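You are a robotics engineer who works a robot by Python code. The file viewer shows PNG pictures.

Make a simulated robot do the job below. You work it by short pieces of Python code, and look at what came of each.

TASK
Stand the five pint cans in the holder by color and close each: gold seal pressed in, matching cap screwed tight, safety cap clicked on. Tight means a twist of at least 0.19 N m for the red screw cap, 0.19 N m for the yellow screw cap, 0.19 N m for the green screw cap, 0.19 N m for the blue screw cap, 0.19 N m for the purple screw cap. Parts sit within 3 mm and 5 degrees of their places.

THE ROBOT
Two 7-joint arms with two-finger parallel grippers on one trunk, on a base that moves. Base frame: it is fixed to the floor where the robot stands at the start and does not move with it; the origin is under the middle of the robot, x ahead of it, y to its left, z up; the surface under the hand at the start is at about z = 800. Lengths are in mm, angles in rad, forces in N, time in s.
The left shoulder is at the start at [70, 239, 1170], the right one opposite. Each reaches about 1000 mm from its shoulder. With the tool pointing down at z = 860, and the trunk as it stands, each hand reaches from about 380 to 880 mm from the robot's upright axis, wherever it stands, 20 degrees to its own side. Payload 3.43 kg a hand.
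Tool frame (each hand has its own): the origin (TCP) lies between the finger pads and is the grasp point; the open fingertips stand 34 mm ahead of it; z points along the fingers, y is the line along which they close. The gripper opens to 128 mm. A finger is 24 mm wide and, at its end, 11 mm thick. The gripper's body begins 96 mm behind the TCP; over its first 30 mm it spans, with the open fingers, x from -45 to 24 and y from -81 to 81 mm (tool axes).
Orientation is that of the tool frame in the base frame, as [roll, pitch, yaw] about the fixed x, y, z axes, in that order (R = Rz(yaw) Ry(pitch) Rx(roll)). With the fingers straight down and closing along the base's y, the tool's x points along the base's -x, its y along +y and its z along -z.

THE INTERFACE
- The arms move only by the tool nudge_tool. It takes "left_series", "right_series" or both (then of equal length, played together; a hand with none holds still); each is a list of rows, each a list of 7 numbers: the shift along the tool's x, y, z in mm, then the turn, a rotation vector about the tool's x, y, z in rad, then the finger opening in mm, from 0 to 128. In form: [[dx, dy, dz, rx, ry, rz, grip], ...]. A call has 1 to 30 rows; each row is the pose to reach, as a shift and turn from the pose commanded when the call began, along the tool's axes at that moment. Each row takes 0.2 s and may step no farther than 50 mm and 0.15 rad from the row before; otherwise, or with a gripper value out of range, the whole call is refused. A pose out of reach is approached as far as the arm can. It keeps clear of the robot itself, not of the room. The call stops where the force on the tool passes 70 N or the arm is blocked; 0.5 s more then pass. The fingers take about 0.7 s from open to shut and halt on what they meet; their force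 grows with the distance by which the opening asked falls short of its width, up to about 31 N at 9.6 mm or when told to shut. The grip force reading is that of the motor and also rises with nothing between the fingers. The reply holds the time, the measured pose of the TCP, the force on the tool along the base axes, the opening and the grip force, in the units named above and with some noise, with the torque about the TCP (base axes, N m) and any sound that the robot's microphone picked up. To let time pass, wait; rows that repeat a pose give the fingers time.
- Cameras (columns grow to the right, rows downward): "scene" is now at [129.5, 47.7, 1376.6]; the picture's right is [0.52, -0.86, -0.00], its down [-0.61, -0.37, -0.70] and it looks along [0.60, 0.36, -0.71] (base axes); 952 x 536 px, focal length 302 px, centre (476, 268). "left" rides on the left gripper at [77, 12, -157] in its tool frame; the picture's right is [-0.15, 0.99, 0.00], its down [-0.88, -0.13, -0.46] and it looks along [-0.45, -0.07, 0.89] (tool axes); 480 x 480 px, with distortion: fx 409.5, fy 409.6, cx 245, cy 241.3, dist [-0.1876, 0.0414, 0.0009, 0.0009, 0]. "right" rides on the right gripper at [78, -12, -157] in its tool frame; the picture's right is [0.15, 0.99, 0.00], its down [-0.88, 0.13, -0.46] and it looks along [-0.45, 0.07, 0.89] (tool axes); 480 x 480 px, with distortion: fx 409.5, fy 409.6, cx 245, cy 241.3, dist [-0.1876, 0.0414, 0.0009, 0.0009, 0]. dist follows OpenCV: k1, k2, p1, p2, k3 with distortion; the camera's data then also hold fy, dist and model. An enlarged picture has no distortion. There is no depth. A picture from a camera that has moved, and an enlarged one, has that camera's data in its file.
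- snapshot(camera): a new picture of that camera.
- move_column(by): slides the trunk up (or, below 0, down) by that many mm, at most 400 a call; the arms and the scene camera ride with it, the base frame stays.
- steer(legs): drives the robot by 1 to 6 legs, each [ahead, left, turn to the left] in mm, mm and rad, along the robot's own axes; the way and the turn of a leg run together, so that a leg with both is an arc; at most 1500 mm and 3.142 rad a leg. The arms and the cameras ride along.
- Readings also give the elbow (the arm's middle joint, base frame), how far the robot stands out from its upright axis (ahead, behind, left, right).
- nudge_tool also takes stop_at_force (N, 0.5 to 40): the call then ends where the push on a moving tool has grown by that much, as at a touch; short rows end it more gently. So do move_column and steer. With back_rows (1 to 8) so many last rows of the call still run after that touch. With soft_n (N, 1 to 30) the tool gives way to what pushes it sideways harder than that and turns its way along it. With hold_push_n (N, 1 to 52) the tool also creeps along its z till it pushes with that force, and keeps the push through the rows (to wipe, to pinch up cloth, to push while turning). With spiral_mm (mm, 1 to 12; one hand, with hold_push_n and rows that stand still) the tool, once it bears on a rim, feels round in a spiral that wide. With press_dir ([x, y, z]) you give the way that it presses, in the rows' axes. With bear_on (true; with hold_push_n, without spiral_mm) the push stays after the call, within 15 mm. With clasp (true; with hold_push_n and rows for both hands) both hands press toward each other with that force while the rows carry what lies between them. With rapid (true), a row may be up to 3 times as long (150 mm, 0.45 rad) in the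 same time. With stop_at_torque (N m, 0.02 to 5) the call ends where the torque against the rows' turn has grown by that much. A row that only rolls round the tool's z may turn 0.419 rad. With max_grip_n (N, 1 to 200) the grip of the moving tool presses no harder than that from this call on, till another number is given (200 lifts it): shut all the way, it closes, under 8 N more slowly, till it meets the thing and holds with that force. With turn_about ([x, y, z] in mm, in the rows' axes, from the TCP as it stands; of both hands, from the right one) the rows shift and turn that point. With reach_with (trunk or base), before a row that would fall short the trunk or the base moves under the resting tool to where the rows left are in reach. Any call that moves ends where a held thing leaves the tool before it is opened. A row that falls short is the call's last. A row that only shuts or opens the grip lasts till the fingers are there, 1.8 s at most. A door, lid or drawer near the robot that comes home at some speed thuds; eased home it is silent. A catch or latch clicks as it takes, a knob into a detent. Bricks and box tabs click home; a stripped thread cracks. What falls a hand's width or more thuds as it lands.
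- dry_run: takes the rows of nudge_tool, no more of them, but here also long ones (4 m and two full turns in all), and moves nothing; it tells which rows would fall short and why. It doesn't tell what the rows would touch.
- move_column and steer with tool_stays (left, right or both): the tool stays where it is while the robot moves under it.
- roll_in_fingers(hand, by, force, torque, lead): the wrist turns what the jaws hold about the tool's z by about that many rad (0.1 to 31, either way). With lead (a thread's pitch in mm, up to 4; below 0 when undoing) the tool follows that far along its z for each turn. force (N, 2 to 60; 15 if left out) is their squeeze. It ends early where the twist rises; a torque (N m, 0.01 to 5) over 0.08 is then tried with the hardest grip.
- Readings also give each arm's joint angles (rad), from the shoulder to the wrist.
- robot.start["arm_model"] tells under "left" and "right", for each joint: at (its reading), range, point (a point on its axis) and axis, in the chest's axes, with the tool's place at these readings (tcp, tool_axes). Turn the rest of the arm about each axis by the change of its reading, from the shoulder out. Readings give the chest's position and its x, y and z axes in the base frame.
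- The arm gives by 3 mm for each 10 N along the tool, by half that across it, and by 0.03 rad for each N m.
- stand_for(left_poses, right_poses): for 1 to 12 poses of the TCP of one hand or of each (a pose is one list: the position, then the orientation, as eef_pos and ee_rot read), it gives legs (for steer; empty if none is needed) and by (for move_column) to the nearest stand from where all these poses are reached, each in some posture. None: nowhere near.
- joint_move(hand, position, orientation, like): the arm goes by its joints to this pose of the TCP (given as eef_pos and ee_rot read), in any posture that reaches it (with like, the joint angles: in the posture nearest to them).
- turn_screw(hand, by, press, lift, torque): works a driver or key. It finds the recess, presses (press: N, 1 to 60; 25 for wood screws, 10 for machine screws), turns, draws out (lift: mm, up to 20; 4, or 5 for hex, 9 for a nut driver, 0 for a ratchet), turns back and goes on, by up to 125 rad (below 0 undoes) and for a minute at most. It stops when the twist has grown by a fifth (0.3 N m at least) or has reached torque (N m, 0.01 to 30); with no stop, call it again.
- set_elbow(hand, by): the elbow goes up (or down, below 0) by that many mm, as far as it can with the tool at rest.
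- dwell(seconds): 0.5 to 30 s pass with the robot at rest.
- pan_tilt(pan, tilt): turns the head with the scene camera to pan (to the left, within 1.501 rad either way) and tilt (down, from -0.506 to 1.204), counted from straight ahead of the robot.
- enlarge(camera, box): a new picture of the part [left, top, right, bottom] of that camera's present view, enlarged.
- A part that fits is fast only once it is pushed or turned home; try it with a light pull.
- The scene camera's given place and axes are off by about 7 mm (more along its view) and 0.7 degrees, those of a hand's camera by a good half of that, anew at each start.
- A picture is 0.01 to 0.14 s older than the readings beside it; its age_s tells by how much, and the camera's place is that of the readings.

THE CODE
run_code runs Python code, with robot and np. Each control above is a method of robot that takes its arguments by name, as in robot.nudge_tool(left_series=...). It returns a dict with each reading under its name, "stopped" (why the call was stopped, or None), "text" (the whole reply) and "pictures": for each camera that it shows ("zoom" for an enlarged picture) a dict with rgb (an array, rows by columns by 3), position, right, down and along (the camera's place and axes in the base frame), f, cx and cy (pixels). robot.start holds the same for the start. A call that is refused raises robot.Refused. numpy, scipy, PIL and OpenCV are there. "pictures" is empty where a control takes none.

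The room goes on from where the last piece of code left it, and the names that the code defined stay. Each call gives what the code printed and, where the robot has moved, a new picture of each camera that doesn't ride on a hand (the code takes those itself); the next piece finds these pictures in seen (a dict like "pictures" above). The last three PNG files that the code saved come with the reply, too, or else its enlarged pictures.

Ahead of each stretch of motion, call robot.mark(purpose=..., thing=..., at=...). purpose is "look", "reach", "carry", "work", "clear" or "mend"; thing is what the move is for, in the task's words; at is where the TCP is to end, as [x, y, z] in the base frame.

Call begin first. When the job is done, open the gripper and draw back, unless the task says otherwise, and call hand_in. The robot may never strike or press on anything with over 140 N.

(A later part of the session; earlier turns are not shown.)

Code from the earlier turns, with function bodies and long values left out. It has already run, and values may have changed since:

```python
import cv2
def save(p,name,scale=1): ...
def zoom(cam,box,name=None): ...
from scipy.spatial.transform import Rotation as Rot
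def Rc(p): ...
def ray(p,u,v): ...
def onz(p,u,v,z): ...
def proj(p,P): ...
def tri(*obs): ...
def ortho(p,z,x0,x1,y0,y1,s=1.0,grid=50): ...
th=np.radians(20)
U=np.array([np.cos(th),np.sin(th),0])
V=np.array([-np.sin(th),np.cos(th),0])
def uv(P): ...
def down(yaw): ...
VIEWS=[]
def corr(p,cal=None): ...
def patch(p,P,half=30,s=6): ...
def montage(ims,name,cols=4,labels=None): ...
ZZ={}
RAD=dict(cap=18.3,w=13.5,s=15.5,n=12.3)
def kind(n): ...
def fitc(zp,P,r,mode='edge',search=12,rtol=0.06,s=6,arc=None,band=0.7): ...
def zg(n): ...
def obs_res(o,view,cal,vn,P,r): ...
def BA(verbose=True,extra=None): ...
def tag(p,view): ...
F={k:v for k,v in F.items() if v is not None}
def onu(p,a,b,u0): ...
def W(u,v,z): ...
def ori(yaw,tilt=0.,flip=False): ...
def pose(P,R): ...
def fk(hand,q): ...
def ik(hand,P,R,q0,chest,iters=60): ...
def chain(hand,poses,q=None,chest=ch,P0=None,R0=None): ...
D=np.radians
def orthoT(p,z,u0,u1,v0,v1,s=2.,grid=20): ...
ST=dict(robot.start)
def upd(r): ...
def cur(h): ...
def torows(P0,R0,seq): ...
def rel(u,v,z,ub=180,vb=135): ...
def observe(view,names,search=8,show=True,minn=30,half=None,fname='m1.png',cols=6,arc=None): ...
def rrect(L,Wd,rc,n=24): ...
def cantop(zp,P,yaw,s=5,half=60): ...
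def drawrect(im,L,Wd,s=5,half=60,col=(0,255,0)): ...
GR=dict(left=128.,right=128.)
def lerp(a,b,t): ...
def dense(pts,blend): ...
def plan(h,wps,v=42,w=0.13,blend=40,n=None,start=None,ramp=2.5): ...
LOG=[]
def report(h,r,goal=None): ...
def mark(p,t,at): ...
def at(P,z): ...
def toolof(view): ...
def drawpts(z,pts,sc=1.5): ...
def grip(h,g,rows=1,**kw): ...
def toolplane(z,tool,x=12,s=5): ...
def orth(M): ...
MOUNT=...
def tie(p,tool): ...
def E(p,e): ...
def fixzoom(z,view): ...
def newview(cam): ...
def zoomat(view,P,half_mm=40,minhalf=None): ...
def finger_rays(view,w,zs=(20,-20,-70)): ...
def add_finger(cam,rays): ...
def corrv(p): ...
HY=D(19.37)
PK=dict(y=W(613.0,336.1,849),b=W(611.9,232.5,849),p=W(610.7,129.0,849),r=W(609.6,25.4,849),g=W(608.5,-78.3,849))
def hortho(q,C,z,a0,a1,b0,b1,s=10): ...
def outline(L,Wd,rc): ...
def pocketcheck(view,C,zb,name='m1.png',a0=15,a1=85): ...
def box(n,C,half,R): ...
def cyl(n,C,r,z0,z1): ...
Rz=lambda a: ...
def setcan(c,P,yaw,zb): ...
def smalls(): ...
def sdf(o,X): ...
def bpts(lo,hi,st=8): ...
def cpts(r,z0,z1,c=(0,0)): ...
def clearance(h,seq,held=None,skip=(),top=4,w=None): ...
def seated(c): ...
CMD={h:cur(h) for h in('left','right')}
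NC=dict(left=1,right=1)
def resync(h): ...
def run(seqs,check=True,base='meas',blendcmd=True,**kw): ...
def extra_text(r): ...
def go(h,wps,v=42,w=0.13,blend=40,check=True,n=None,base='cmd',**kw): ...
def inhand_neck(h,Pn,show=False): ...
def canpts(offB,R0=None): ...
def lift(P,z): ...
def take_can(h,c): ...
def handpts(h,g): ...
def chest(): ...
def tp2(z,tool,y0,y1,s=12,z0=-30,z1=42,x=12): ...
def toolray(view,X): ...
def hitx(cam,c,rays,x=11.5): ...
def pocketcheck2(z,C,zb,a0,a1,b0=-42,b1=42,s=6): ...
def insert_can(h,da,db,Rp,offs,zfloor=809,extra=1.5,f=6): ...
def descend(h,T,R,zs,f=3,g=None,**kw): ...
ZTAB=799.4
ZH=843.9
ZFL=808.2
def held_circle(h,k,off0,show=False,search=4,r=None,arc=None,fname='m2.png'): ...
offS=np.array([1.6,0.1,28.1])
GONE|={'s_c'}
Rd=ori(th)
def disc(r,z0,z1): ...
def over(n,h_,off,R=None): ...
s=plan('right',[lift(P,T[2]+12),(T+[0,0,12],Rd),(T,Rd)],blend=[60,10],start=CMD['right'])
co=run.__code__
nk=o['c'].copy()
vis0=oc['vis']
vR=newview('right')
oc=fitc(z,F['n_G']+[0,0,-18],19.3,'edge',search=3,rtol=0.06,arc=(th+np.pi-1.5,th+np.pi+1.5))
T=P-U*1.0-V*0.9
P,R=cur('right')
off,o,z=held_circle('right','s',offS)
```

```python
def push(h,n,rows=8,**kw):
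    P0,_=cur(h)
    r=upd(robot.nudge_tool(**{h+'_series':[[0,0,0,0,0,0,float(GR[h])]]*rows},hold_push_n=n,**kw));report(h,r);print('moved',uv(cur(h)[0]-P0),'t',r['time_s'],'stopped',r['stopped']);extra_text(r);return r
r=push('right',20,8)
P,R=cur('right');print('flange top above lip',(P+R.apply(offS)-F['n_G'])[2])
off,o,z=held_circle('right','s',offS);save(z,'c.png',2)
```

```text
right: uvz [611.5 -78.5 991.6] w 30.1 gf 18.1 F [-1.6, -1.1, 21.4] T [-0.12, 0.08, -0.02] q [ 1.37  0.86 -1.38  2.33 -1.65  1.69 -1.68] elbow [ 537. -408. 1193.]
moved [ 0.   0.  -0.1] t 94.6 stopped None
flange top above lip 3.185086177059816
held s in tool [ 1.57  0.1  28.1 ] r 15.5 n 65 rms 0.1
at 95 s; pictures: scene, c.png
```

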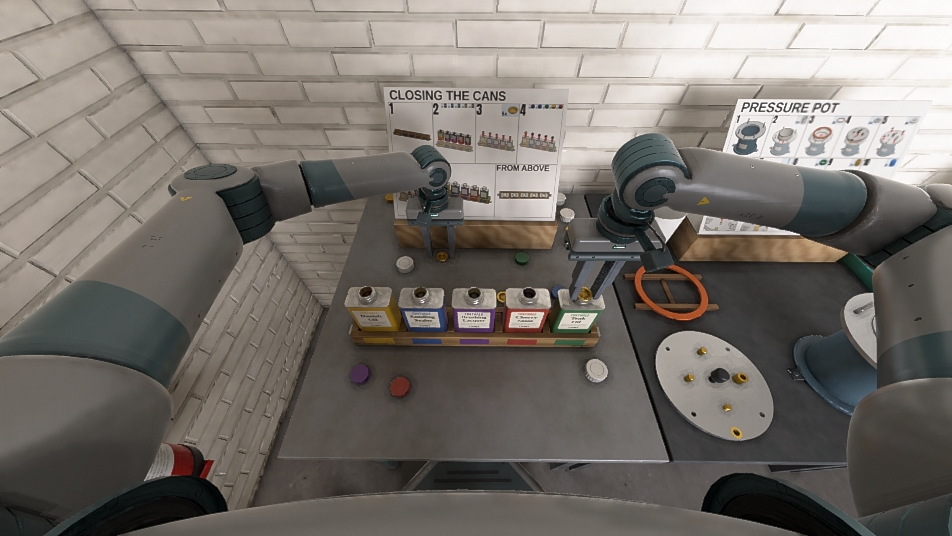

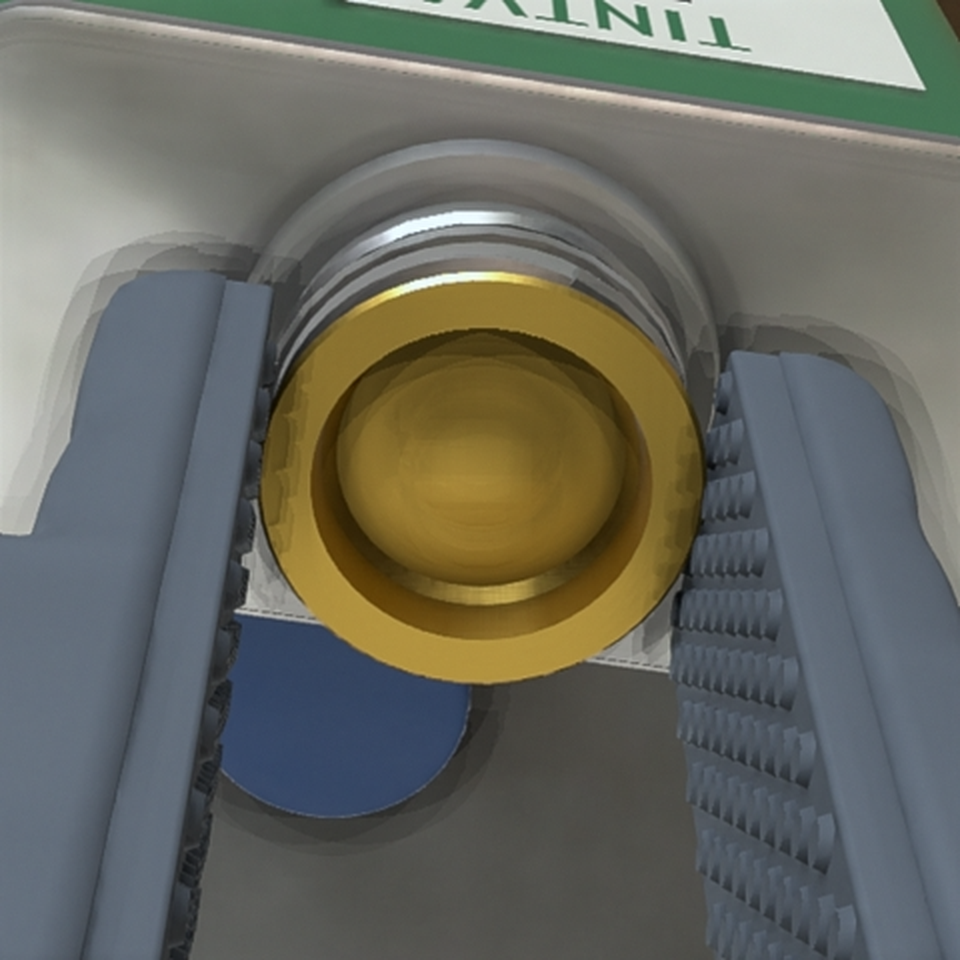

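```python
def vplane(z,C,s=14,half=24,z0=-30,z1=14,u0=0):
    "picture rectified on the upright plane through the neck's axis, facing the camera"
    q=corr(z);d=C-q['position'];d[2]=0;d/=np.linalg.norm(d);e=np.cross(d,[0,0,1])
    B,A=np.meshgrid(np.arange(z1,z0,-1/s),np.arange(-half,half,1/s),indexing='ij')
    m=proj(q,C+d*u0+A[...,None]*e+B[...,None]*np.array([0,0,1.])).astype(np.float32)
    im=cv2.remap(np.ascontiguousarray(q['rgb']),m[...,0],m[...,1],cv2.INTER_CUBIC)
    for zz in range(z0,z1,5): r_=int((z1-zz)*s);im[min(r_,len(im)-1),::7]=(0,255,0);cv2.putText(im,str(zz),(0,r_),0,0.4,(255,0,0),1)
    return im
vS=newview('scene');zs=zoomat(vS,F['n_G'],30)
montage([vplane(ZZ['n_G',39],F['n_G'],z0=-45,z1=25),vplane(zs,F['n_G'],z0=-45,z1=25)],'m1.png',2)
print(corr(zs)['position']-F['n_G'])
```

```text
[-364.84   88.33  484.66]
at 95 s; pictures: m1.png
```

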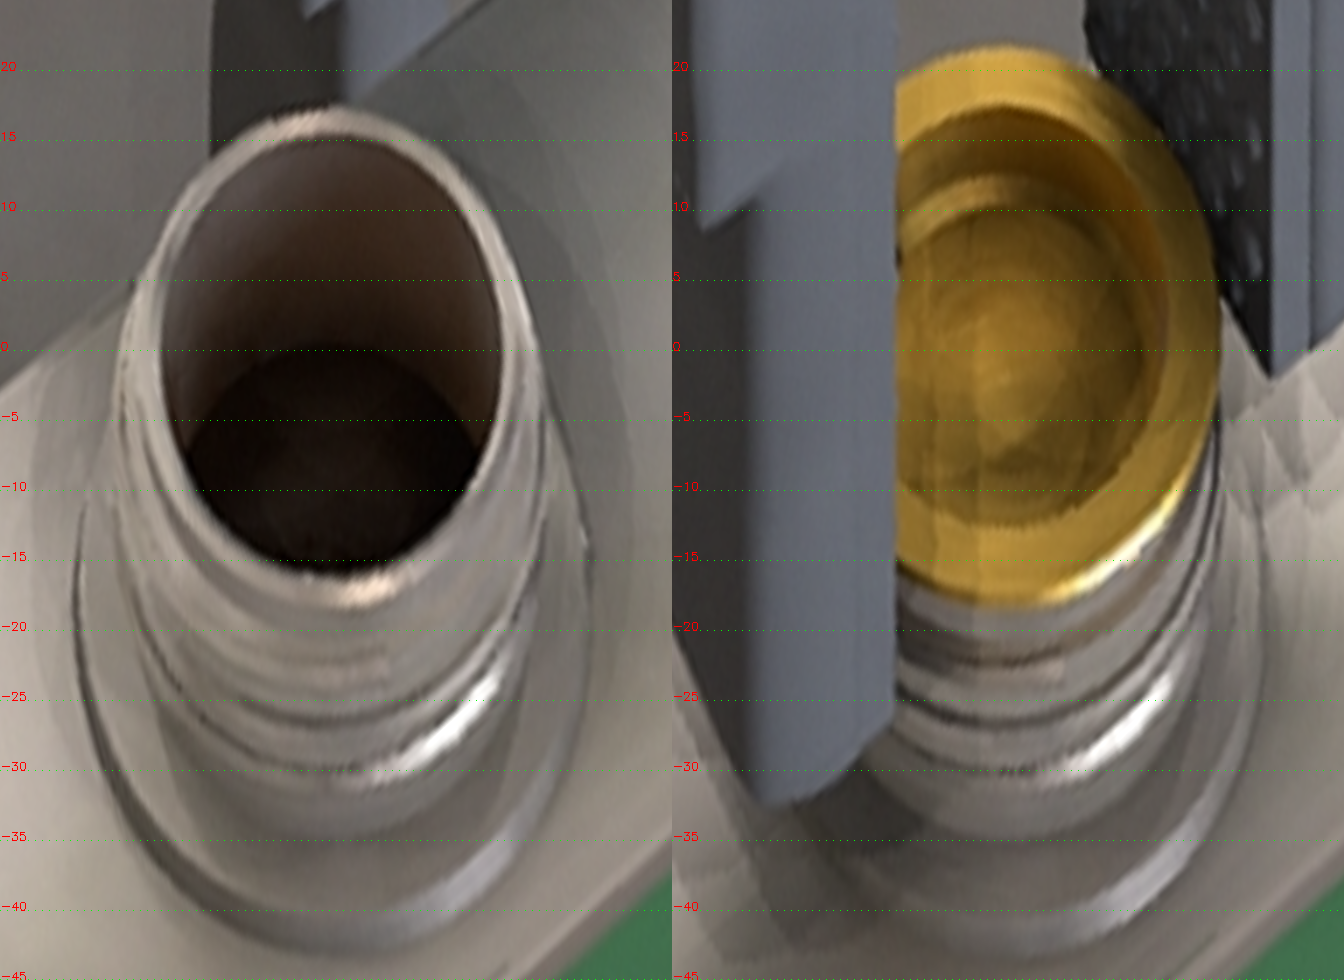

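```python
r=push('right',38,10,max_grip_n=200)
P,R=cur('right');print('flange top above lip',(P+R.apply(offS)-F['n_G'])[2])
off,o,z=held_circle('right','s',offS)
vS=newview('scene');zs2=zoomat(vS,F['n_G'],30)
montage([vplane(zs,F['n_G'],z0=-45,z1=25),vplane(zs2,F['n_G'],z0=-45,z1=25)],'m1.png',2)
```

```text
right: uvz [611.8 -78.4 991.6] w 30.0 gf 30.8 F [-2.8, -4.5, 37.1] T [-0.12, 0.13, 0.03] q [ 1.36  0.86 -1.37  2.33 -1.65  1.69 -1.68] elbow [ 538. -410. 1191.]
moved [0.26 0.12 0.  ] t 96.8 stopped None
flange top above lip 3.1880552398251893
held s in tool [ 1.55  0.09 28.1 ] r 15.5 n 64 rms 0.1
at 97 s; pictures: scene, m1.png
```

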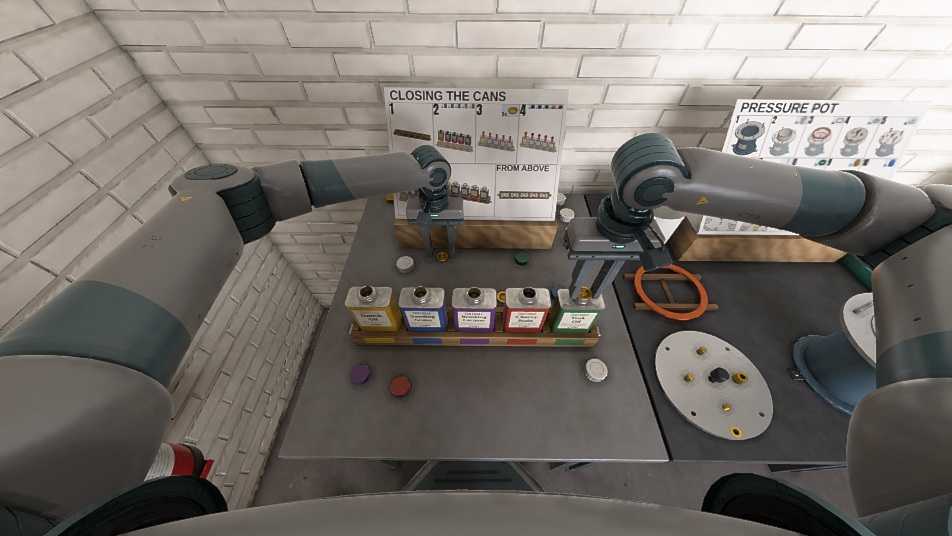

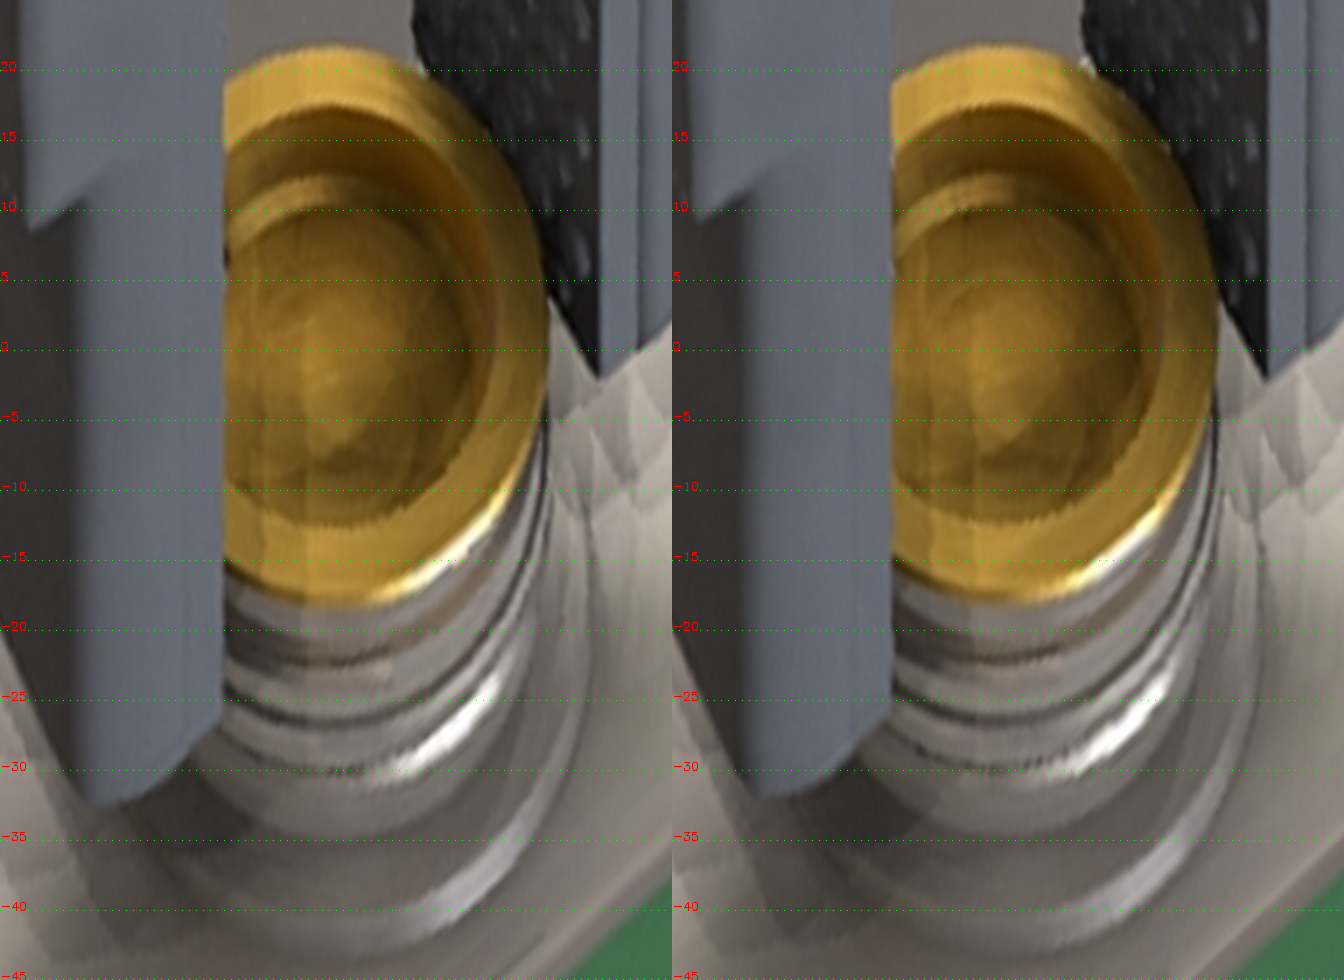

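```python
print(LOG[-1]);print(ST['text'])
def pull(h,d=4,f=2.5):
    P0,_=cur(h);g=float(GR[h])
    r=upd(robot.nudge_tool(**{h+'_series':[[0,0,-float(x),0,0,0,g] for x in np.arange(1,d+.1,1)]+[[0,0,-d,0,0,0,g]]},stop_at_force=f));report(h,r);print('moved',uv(cur(h)[0]-P0),'t',r['time_s'],'stopped',r['stopped']);extra_text(r);return r
r=pull('right',3,3)
vS=newview('scene');zs3=zoomat(vS,F['n_G'],30)
montage([vplane(zs2,F['n_G'],z0=-45,z1=25),vplane(zs3,F['n_G'],z0=-45,z1=25)],'m1.png',2)
```

```text
time_s: 92.9
left_eef_pos: [708.1, 491.5, 847.9]
left_ee_rot: [-3.138, -0.002, -2.791]
left_contact_force: [0.8, -0.2, -0.1]
left_ft_torque: [0.0, 0.04, 0.01]
left_width: 46.5
left_grip_force: 0.0
left_joint angles: [1.346, 0.353, -1.635, 1.386, 1.386, -1.389, 1.056]
left_elbow: [431.7, 684.1, 1152.7]
right_eef_pos: [601.5, 135.4, 991.7]
right_ee_rot: [3.139, 0.001, -2.791]
right_contact_force: [0.1, 0.8, -0.1]
right_ft_torque: [0.01, -0.03, 0.01]
right_width: 30.1
right_grip_force: 18.6
right_joint angles: [1.368, 0.857, -1.375, 2.335, -1.641, 1.691, -1.679]
right_elbow: [643.2, -199.6, 1192.7]
right joints allow a turn about the tool's z of: [4.712, -1.222]
trunk travel left (down, up): [-727.0, 213.0]
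robot x, y, heading: [112.8, 181.8, 0.358]
stands out: [721.0, 299.0, 430.0, 618.0]
chest position: [115.7, 183.4, 1246.4]
chest axes: [[0.9386, 0.3449, -0.0043], [-0.3449, 0.9387, 0.0007], [0.0043, 0.0008, 1.0]]
head pan, tilt: [-0.002, 0.899]
stopped in row 7 (right hand): the force on the tool changed by as much as was asked; the commanded pose now lies on the row's line, as far along as the tool got
time_s: 96.8
left_eef_pos: [707.3, 492.0, 849.1]
left_ee_rot: [-3.138, 0.0, -2.791]
left_contact_force: [0.1, -1.0, -0.8]
left_mean force: [0.06, 0.13, 0.15]
left_ft_torque: [-0.02, 0.0, -0.03]
left_width: 46.5
left_grip_force: 0.1
left_joint angles: [1.344, 0.351, -1.635, 1.377, 1.386, -1.388, 1.051]
left_elbow: [431.2, 681.3, 1151.7]
right_eef_pos: [601.7, 135.6, 991.6]
right_ee_rot: [-3.141, 0.001, -2.797]
right_contact_force: [-2.8, -4.5, 37.1]
right_mean force: [-1.85, -2.72, 35.44]
right_ft_torque: [-0.12, 0.13, 0.03]
right_width: 30.0
right_grip_force: 30.8
right_joint angles: [1.363, 0.855, -1.374, 2.325, -1.646, 1.691, -1.682]
right_elbow: [645.5, -201.0, 1191.3]
right joints allow a turn about the tool's z of: [4.712, -1.222]
trunk travel left (down, up): [-727.0, 213.0]
robot x, y, heading: [112.8, 181.8, 0.358]
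stands out: [719.0, 299.0, 430.0, 617.0]
chest position: [112.1, 184.0, 1246.6]
chest axes: [[0.9387, 0.3449, -0.0015], [-0.3449, 0.9387, -0.0002], [0.0013, 0.0007, 1.0]]
head pan, tilt: [-0.002, 0.899]
right: uvz [611.8 -78.4 991.6] w 30.0 gf 30.4 F [-1.1, -2.3, 29.6] T [-0.12, 0.1, 0.02] q [ 1.36  0.86 -1.37  2.33 -1.64  1.69 -1.68] elbow [ 538. -410. 1191.]
moved [0. 0. 0.] t 97.8 stopped None
at 98 s; pictures: scene, m1.png
```

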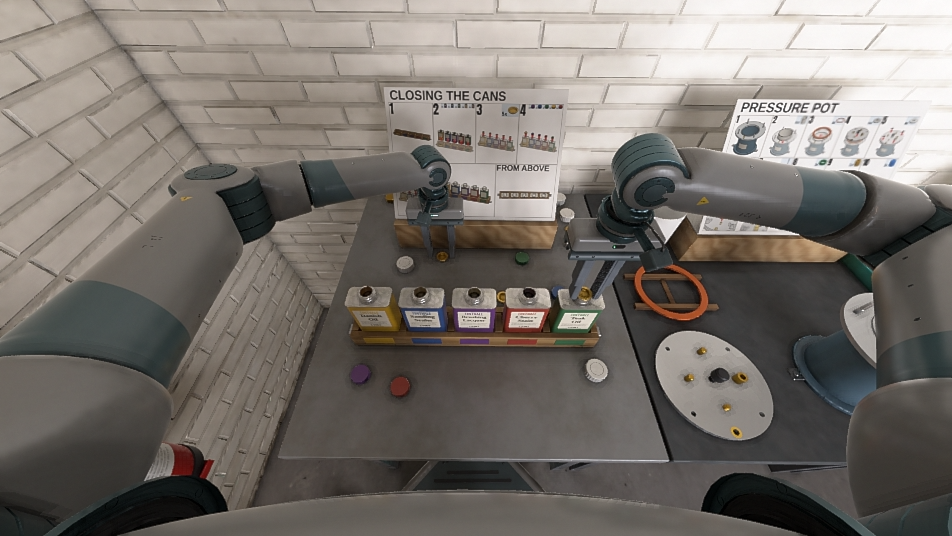

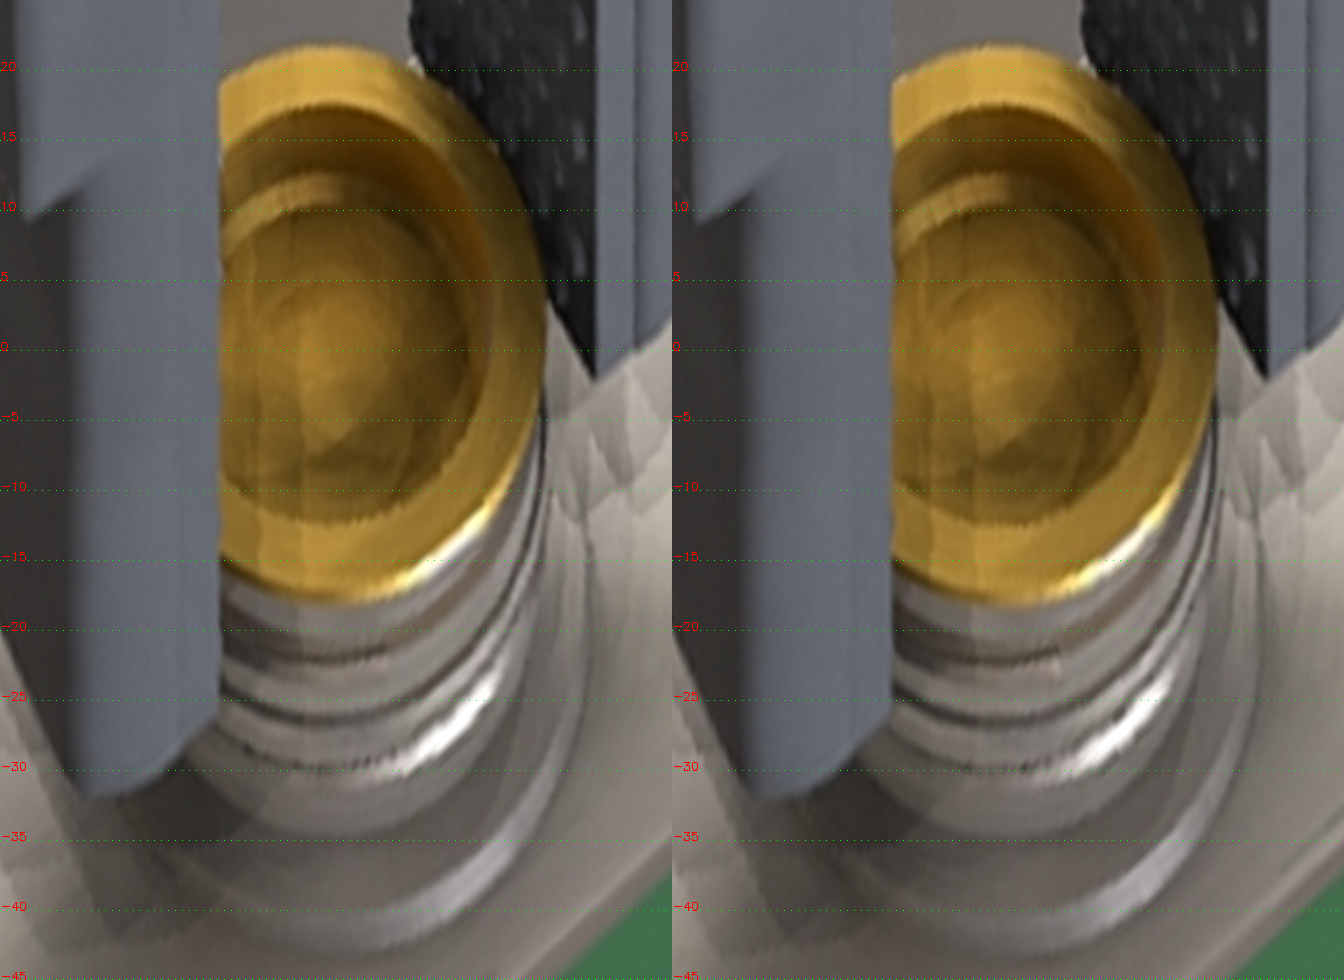

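```python
P0,_=cur('right')
r=upd(robot.nudge_tool(right_series=[[0,0,-x,0,0,0,0] for x in(5,10,12,13.5,13.5,13.5)]));report('right',r);print(uv(cur('right')[0]-P0),r.get('right_mean force'));extra_text(r)
vS=newview('scene');zs3=zoomat(vS,F['n_G'],30)
montage([vplane(zs2,F['n_G'],z0=-45,z1=25),vplane(zs3,F['n_G'],z0=-45,z1=25)],'m1.png',2)
```

```text
right: uvz [609.6 -78.8 993.4] w 30.1 gf 30.4 F [-0.1, 0.1, 0.4] T [-0.01, -0.03, -0.01] q [ 1.37  0.86 -1.37  2.33 -1.64  1.7  -1.67] elbow [ 541. -408. 1190.]
[-2.16 -0.38  1.8 ] [0.18, -0.16, -0.35]
at 99 s; pictures: scene, m1.png
```

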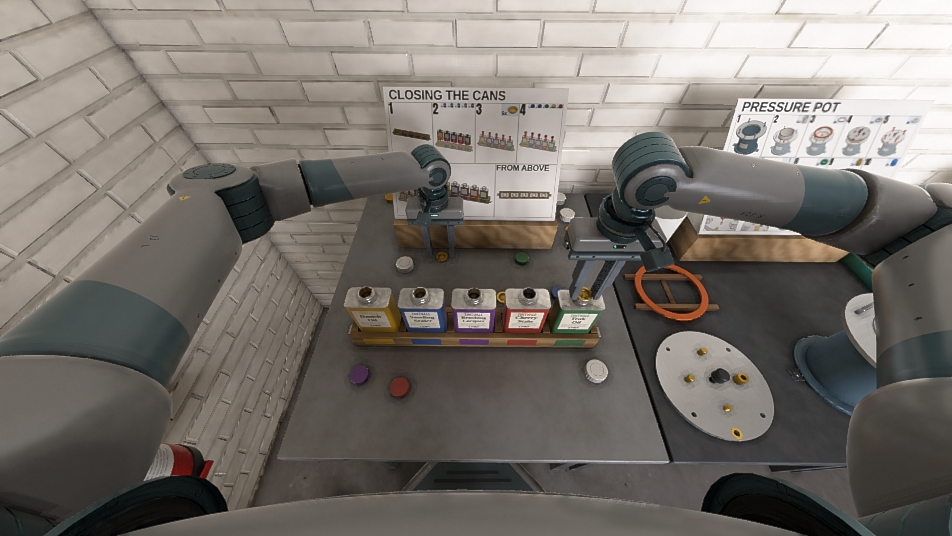

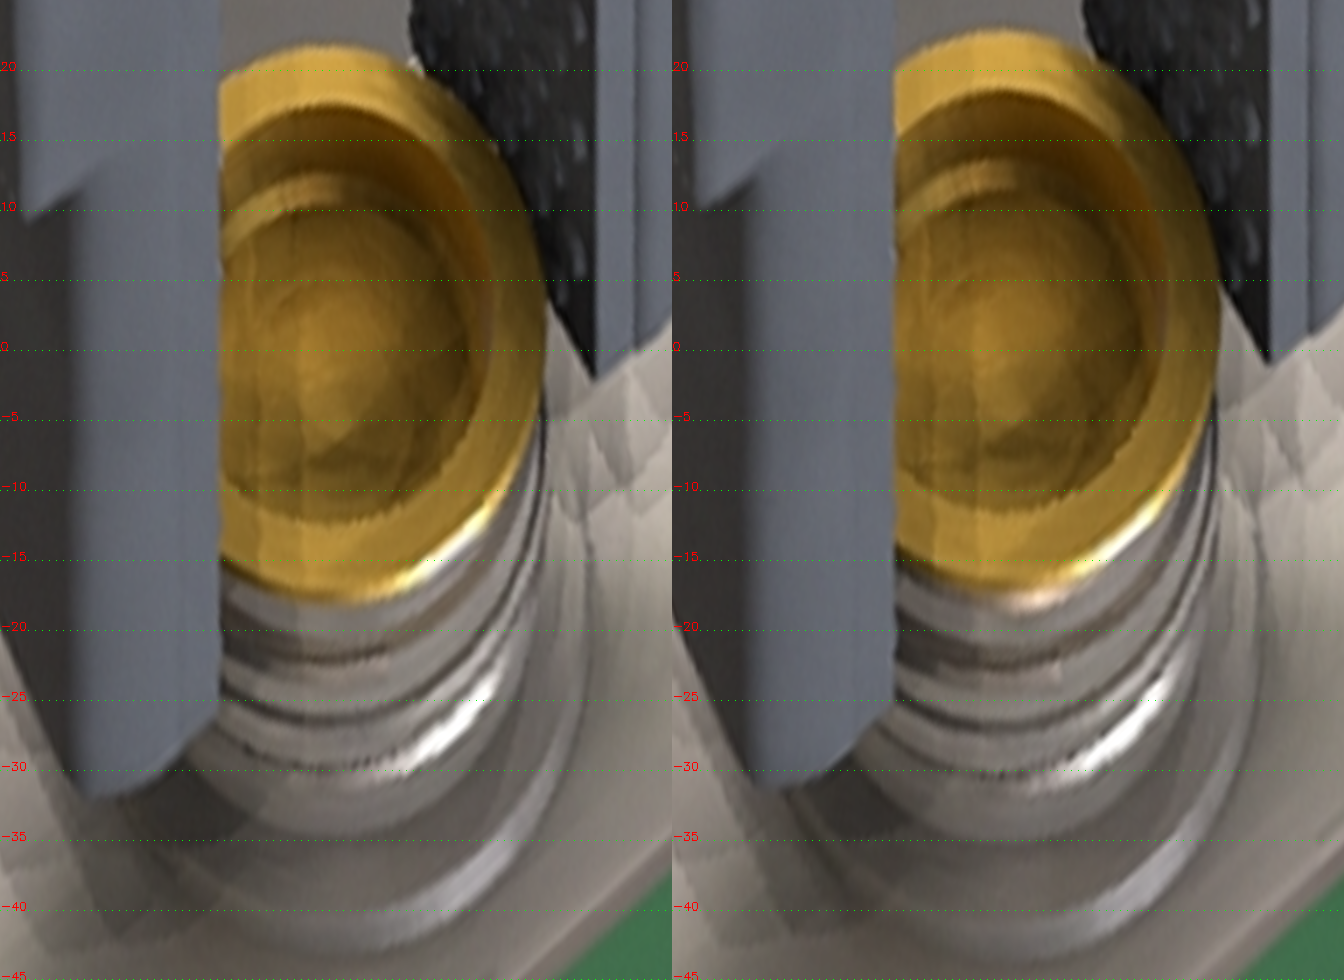

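```python
mark('work','gold seal',over('n_G',0,[0,0,34]))
resync('right')
rows=[[0,0,1.3,0,0,0,0],[0,0,1.3,0,0,0,38],[0,0,-4,0,0,0,38],[1,0,-9,0,0,0,38],[1.3,0,-9,0,0,0,6]]
r=upd(robot.nudge_tool(right_series=rows));GR['right']=6;report('right',r);extra_text(r)
vS=newview('scene');zs3=zoomat(vS,F['n_G'],30);vR=newview('right');z=zoomat(vR,F['n_G'],35);save(z,'c.png',2)
montage([vplane(zs2,F['n_G'],z0=-45,z1=25),vplane(zs3,F['n_G'],z0=-45,z1=25)],'m1.png',2)
```

```text
right: uvz [ 610.   -77.8 1002.3] w 6.2 gf 0.0 F [0.2, -0.4, -0.4] T [0.01, -0.01, 0.04] q [ 1.38  0.85 -1.36  2.34 -1.61  1.7  -1.67] elbow [ 539. -407. 1196.]
at 101 s; pictures: scene, c.png, m1.png
```

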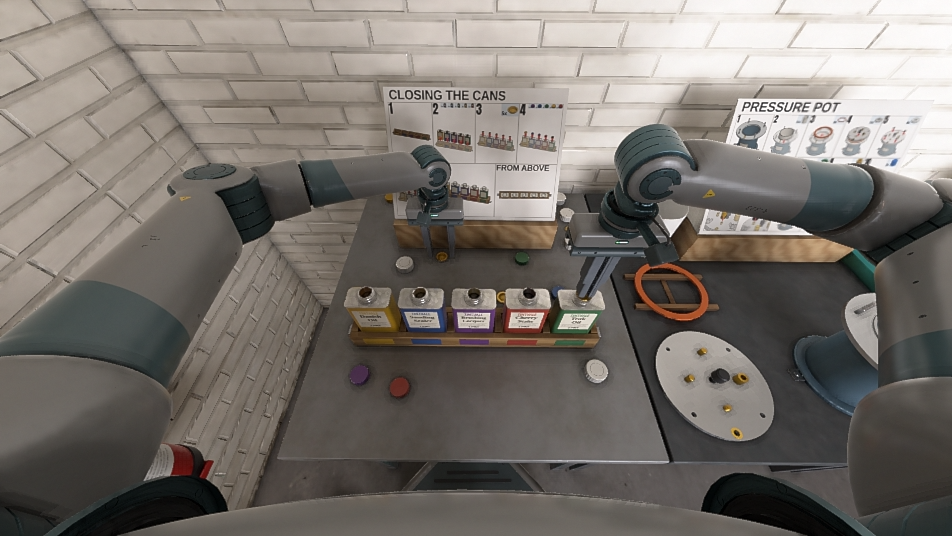

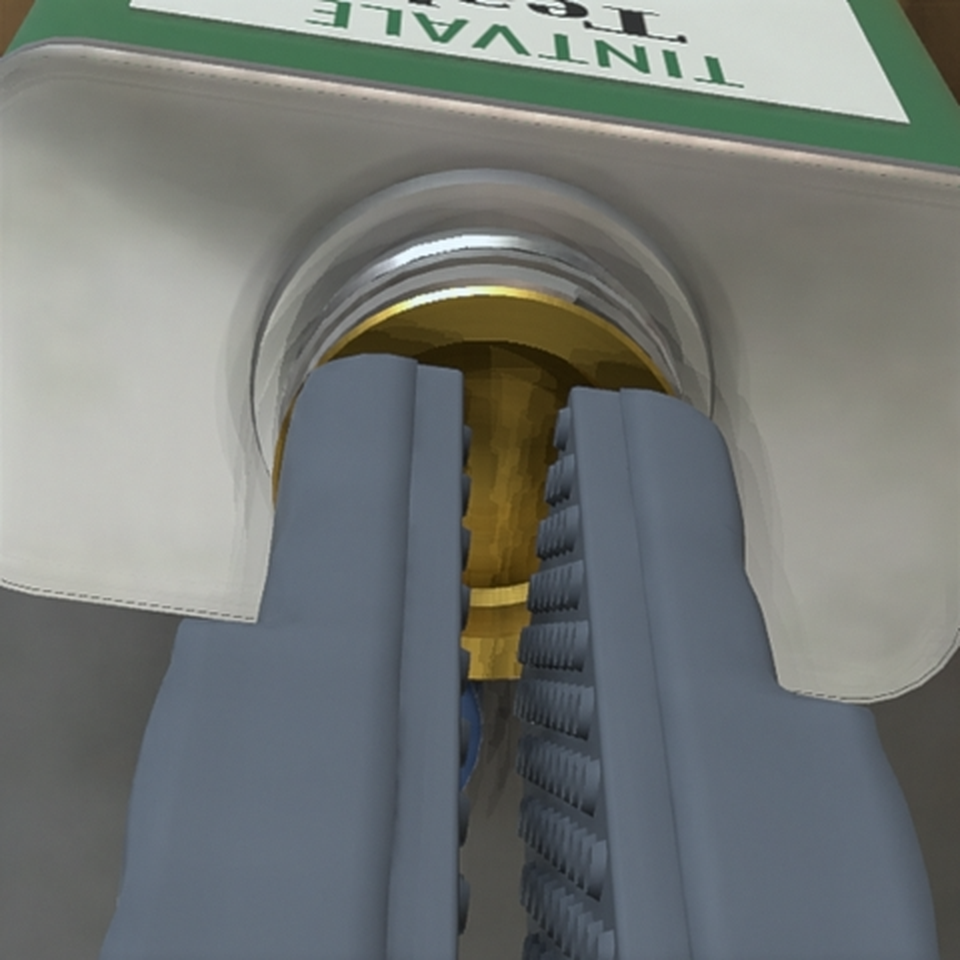

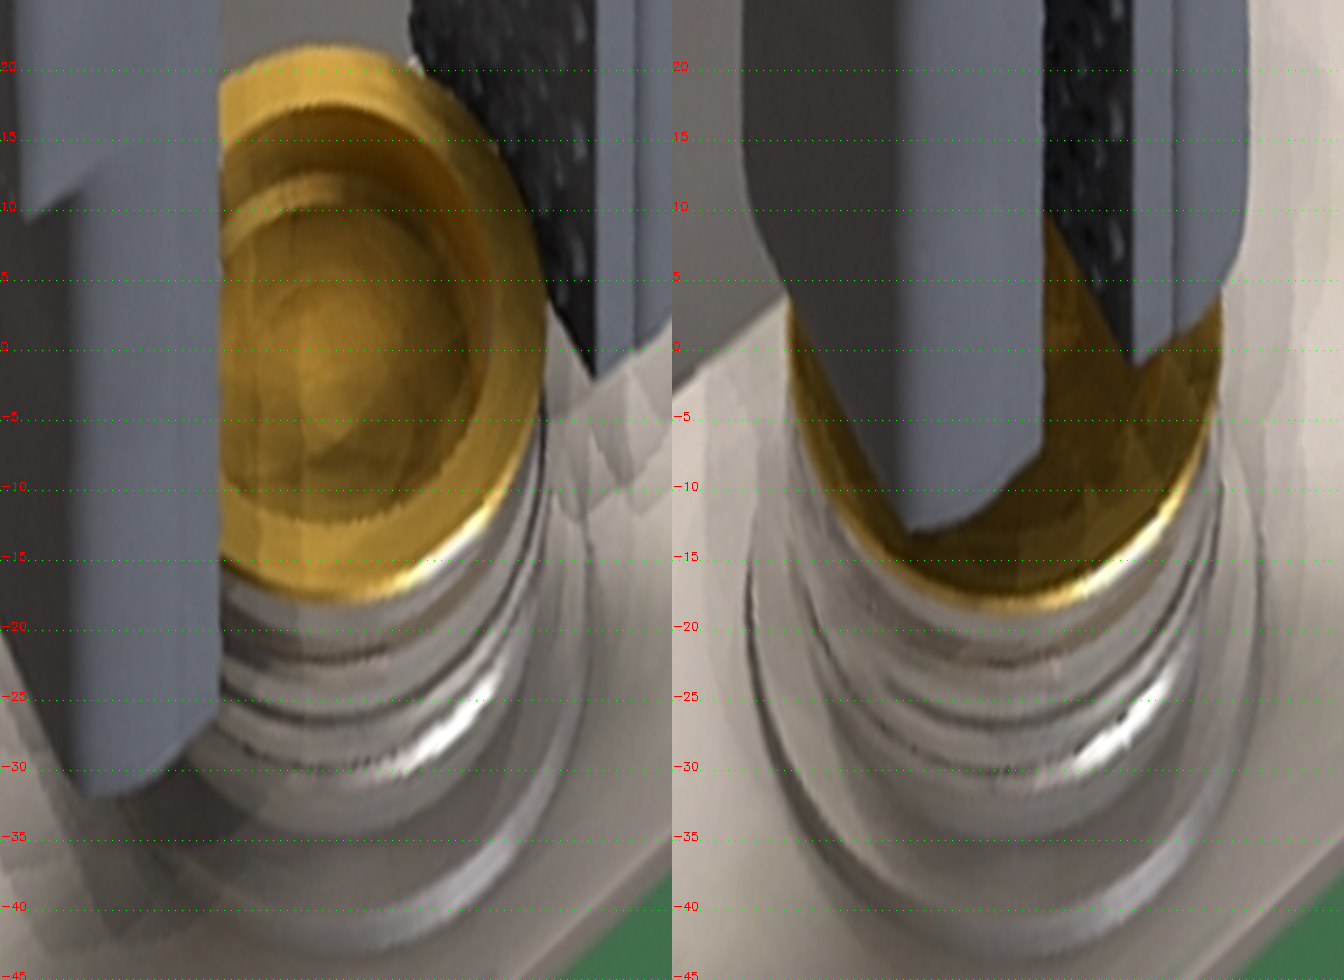

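```python
P,R=cur('right')
r=descend('right',P,R,[P[2]-2,P[2]-3.5,P[2]-5,P[2]-6.5,P[2]-8],4)
r=push('right',50,8)
P,R=cur('right');print('tips above lip',(P+R.apply([0,0,34])-F['n_G'])[2],r.get('right_mean force'))
vS=newview('scene');zs4=zoomat(vS,F['n_G'],30)
montage([vplane(zs3,F['n_G'],z0=-45,z1=25),vplane(zs4,F['n_G'],z0=-45,z1=25)],'m1.png',2)
```

```text
right: uvz [609.9 -78.8 998.1] w 6.2 gf 0.0 F [0.2, -0.3, 1.1] T [-0.01, 0.01, -0.01] q [ 1.37  0.86 -1.36  2.34 -1.62  1.7  -1.67] elbow [ 537. -410. 1193.]
   err uvz [-0.  -0.9  3.8] rot(mrad) [0. 1. 0.]
   meas-cmd [ 0.2 -0.   2.4] [ 0.5  0.5 -0. ]
rows 5 t 102.7 stopped stopped in row 5 (right hand): the force on the tool changed by as much as was asked; the commanded pose now lies on the row's line, as far along as the tool got
right: uvz [610.2 -77.8 995.7] w 6.2 gf 0.0 F [-0.7, -6.3, 51.1] T [-0.22, 0.05, 0.03] q [ 1.36  0.85 -1.36  2.33 -1.64  1.7  -1.68] elbow [ 538. -406. 1192.]
moved [ 0.25  0.97 -2.4 ] t 104.6 stopped None
   >> heard: snap
tips above lip 1.390010640546393 [0.11, -4.36, 36.04]
at 105 s; pictures: scene, m1.png
```

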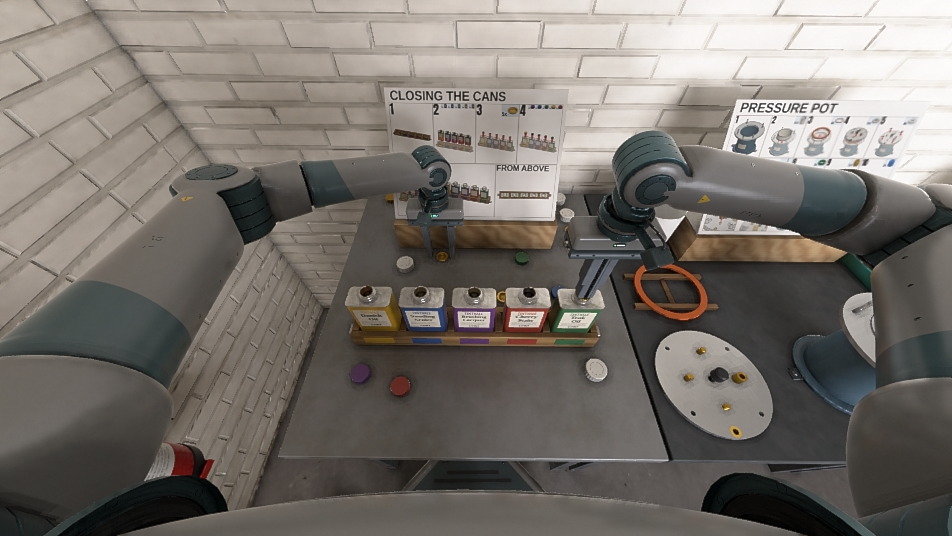

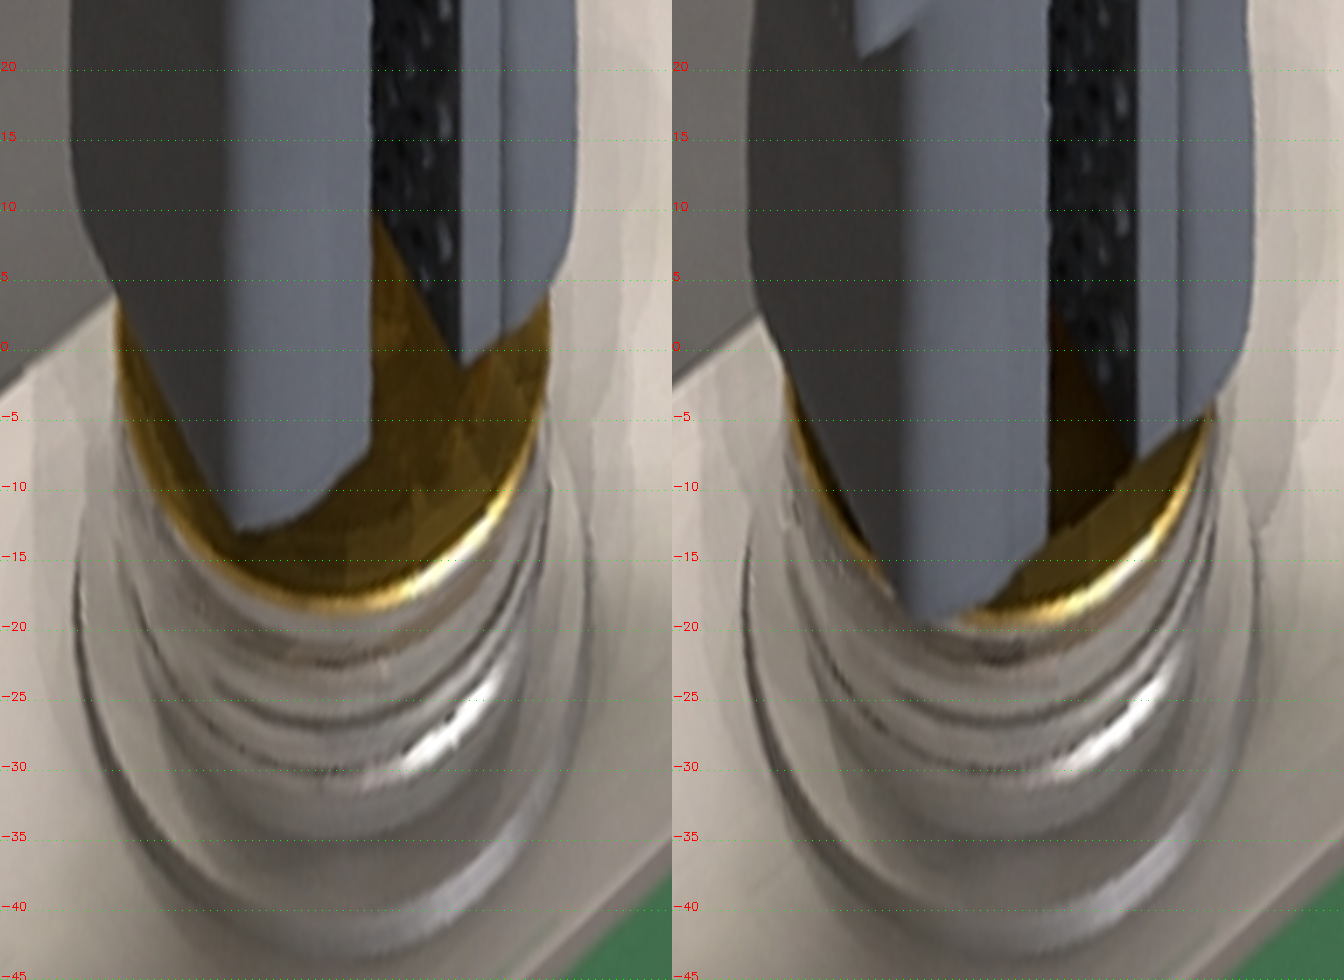

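```python
def resync(h):
    P,R=cur(h);Fz=ST[h+'_contact_force'][2]
    CMD[h]=(P-np.array([0,0,0.39*Fz]) if Fz>3 else P,R);NC[h]=1
resync('right');smalls()
box('block',W(985,128,846),[116,216,47],Rz(th));box('board',W(962,127,1025.7),[4,212,151],Rz(th)*Rot.from_euler('y',D(30)))
for n in('s_e','w_3','w_2','w_1'): print(n,uv(F[n]))
for a in range(-90,91,15):
    print(a,end=' ');clearance('right',[(at(F['s_e'],z),ori(th+D(a)),42) for z in(834,860)],skip=('table','s_e'),top=3)
```

```text
s_e [ 937.03 -155.8   805.5 ]
w_3 [ 881.76 -148.08  818.49]
w_2 [ 997.03 -153.87  818.49]
w_1 [1074.31 -141.21  818.49]
-90 clear: [((-3.5, 0), ('cam', 'board')), ((0.3, 0), ('fingers', 'w_3')), ((5.0, 0), ('fingers', 'w_2'))]
-75 clear: [((-1.2, 0), ('fingers', 'w_3')), ((3.5, 0), ('fingers', 'w_2')), ((4.5, 0), ('cam', 'board'))]
-60 clear: [((2.9, 0), ('fingers', 'w_3')), ((3.8, 0), ('fingers', 'w_2')), ((19.9, 0), ('cam', 'board'))]
-45 clear: [((9.0, 0), ('fingers', 'w_2')), ((10.5, 0), ('fingers', 'w_3')), ((11.3, 1), ('body', 'board'))]
-30 clear: [((-3.4, 1), ('body', 'board')), ((17.0, 0), ('fingers', 'w_2')), ((17.7, 0), ('fingers', 'w_3'))]
-15 clear: [((-3.8, 0), ('body', 'board')), ((23.6, 0), ('fingers', 'w_2')), ((23.6, 0), ('fingers', 'w_3'))]
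0 clear: [((-1.2, 0), ('body', 'board')), ((23.3, 0), ('fingers', 'w_3')), ((28.8, 0), ('fingers', 'block'))]
15 clear: [((-3.2, 1), ('body', 'board')), ((17.4, 0), ('fingers', 'w_3')), ((25.0, 0), ('fingers', 'w_2'))]
30 clear: [((-3.6, 1), ('body', 'board')), ((10.0, 0), ('fingers', 'w_3')), ((18.9, 0), ('fingers', 'w_2'))]
45 clear: [((2.5, 0), ('fingers', 'w_3')), ((2.9, 0), ('body', 'board')), ((10.8, 0), ('fingers', 'w_2'))]
60 clear: [((-1.2, 0), ('fingers', 'w_3')), ((4.7, 0), ('fingers', 'w_2')), ((14.3, 0), ('body', 'board'))]
75 clear: [((0.4, 0), ('fingers', 'w_3')), ((3.0, 0), ('fingers', 'w_2')), ((18.3, 0), ('body', 'board'))]
90 clear: [((0.3, 0), ('fingers', 'w_3')), ((5.0, 0), ('fingers', 'w_2')), ((20.7, 0), ('cam', 'pot'))]
at 105 s; pictures: none, as the robot has not moved
```

```python
P,R=cur('right');zh=zoomat(vS,P+[0,0,120],130)
im=zh['rgb'].copy()
def wire(im,q,P,R,lo,hi,col):
    c=np.array([[x,y,z] for x in(lo[0],hi[0]) for y in(lo[1],hi[1]) for z in(lo[2],hi[2])]);m=proj(q,P+R.apply(c))
    for i in range(8):
        for j in range(i):
            if (c[i]!=c[j]).sum()==1: cv2.line(im,tuple(np.round(m[i]).astype(int).tolist()),tuple(np.round(m[j]).astype(int).tolist()),col,1)
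wire(im,corr(zh),P,R,[-24,-72,-150],[24,72,-96],(0,255,0));wire(im,corr(zh),P,R,[58,-32,-200],[108,8,-146],(255,255,0))
save(im,'c.png',1.5)
```

```text
at 105 s; pictures: c.png
```

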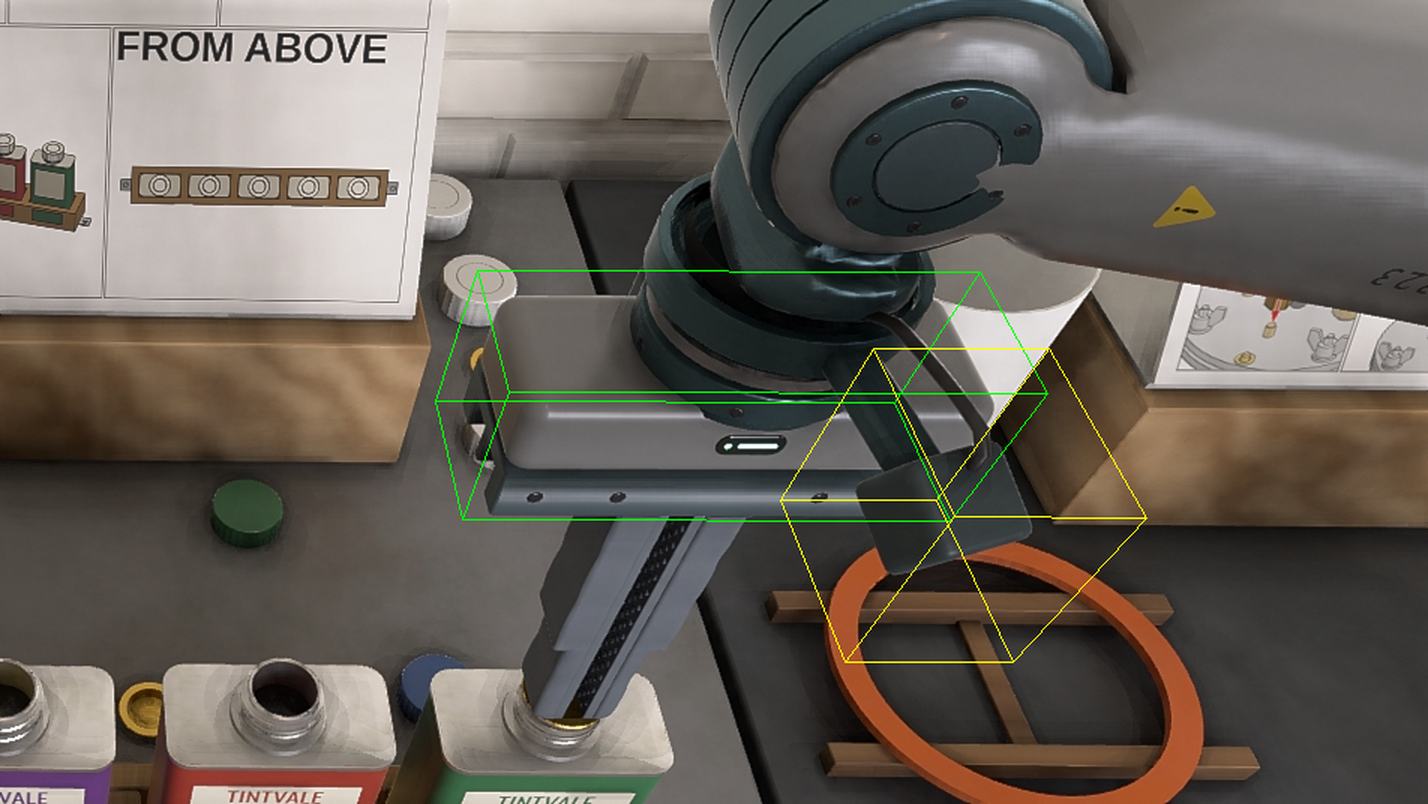

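```python
def handpts(h,g):
    g=g/2;fin=np.concatenate([bpts([-12,sg*g,-11],[12,sg*(g+12),34],6) for sg in(1,-1)]+[bpts([-12,sg*g,-96],[12,sg*(g+18),-11]) for sg in(1,-1)])
    body=np.r_[bpts([-24,-67,-143],[24,67,-96],10),bpts([-45,-35,-143],[-24,35,-96],10),cpts(42,-285,-143)]
    cam=bpts([60,MOUNT[h][0][1]-17,-195],[104,MOUNT[h][0][1]+17,-148],12)
    return dict(fingers=fin,body=body,cam=cam)
Re=ori(th-D(42));P=CMD['right'][0]
sr=plan('right',[(at(P,1025),None,6),(W(800,-175,1020),ori(th-D(30)),41),(at(F['s_e'],930)-V*22,Re,41),(at(F['s_e'],880),Re),(at(F['s_e'],846),Re)],blend=[20,70,30,10],v=38,start=CMD['right'])
vL=newview('left');oL=observe(vL,['s_d'],minn=100,show=False);Pl,Rl=cur('left');Tl=at(oL['s_d']['c'],835)
sl=[(Pl,Rl,46)]*(len(sr)-6)+[(at(Tl,z),Rl,g) for z,g in((844,46),(839,44),(836,42),(835,40),(835,0),(835,0))]
if clearance('right',sr[2:],skip=('table',))>6:
    mark('reach','gold seal',at(F['s_e'],835))
    CMD['left']=(Pl,Rl)
    r=run({'left':sl,'right':sr},base='cmd')
    vR=newview('right');oR=observe(vR,['s_e','w_2','w_3'],minn=50)
    P,R=cur('right');print('R seal in tool',R.inv().apply(oR['s_e']['c']-P))
    P,R=cur('left');offL,o,z=held_circle('left','s',R.inv().apply(F['s_d']-P));save(z,'c.png',2)
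    vS=newview('scene');save(zoomat(vS,F['n_G'],30),'d.png')
```

```text
s_d 57 [-1.4 -0.6] 15.86 72 | 
clear: [((5.4, 11), ('body', 'board')), ((8.2, 13), ('fingers', 's_e')), ((10.6, 13), ('fingers', 'w_2')), ((12.3, 13), ('fingers', 'w_3'))]
at 105 s; pictures: 448_zoom.png
```

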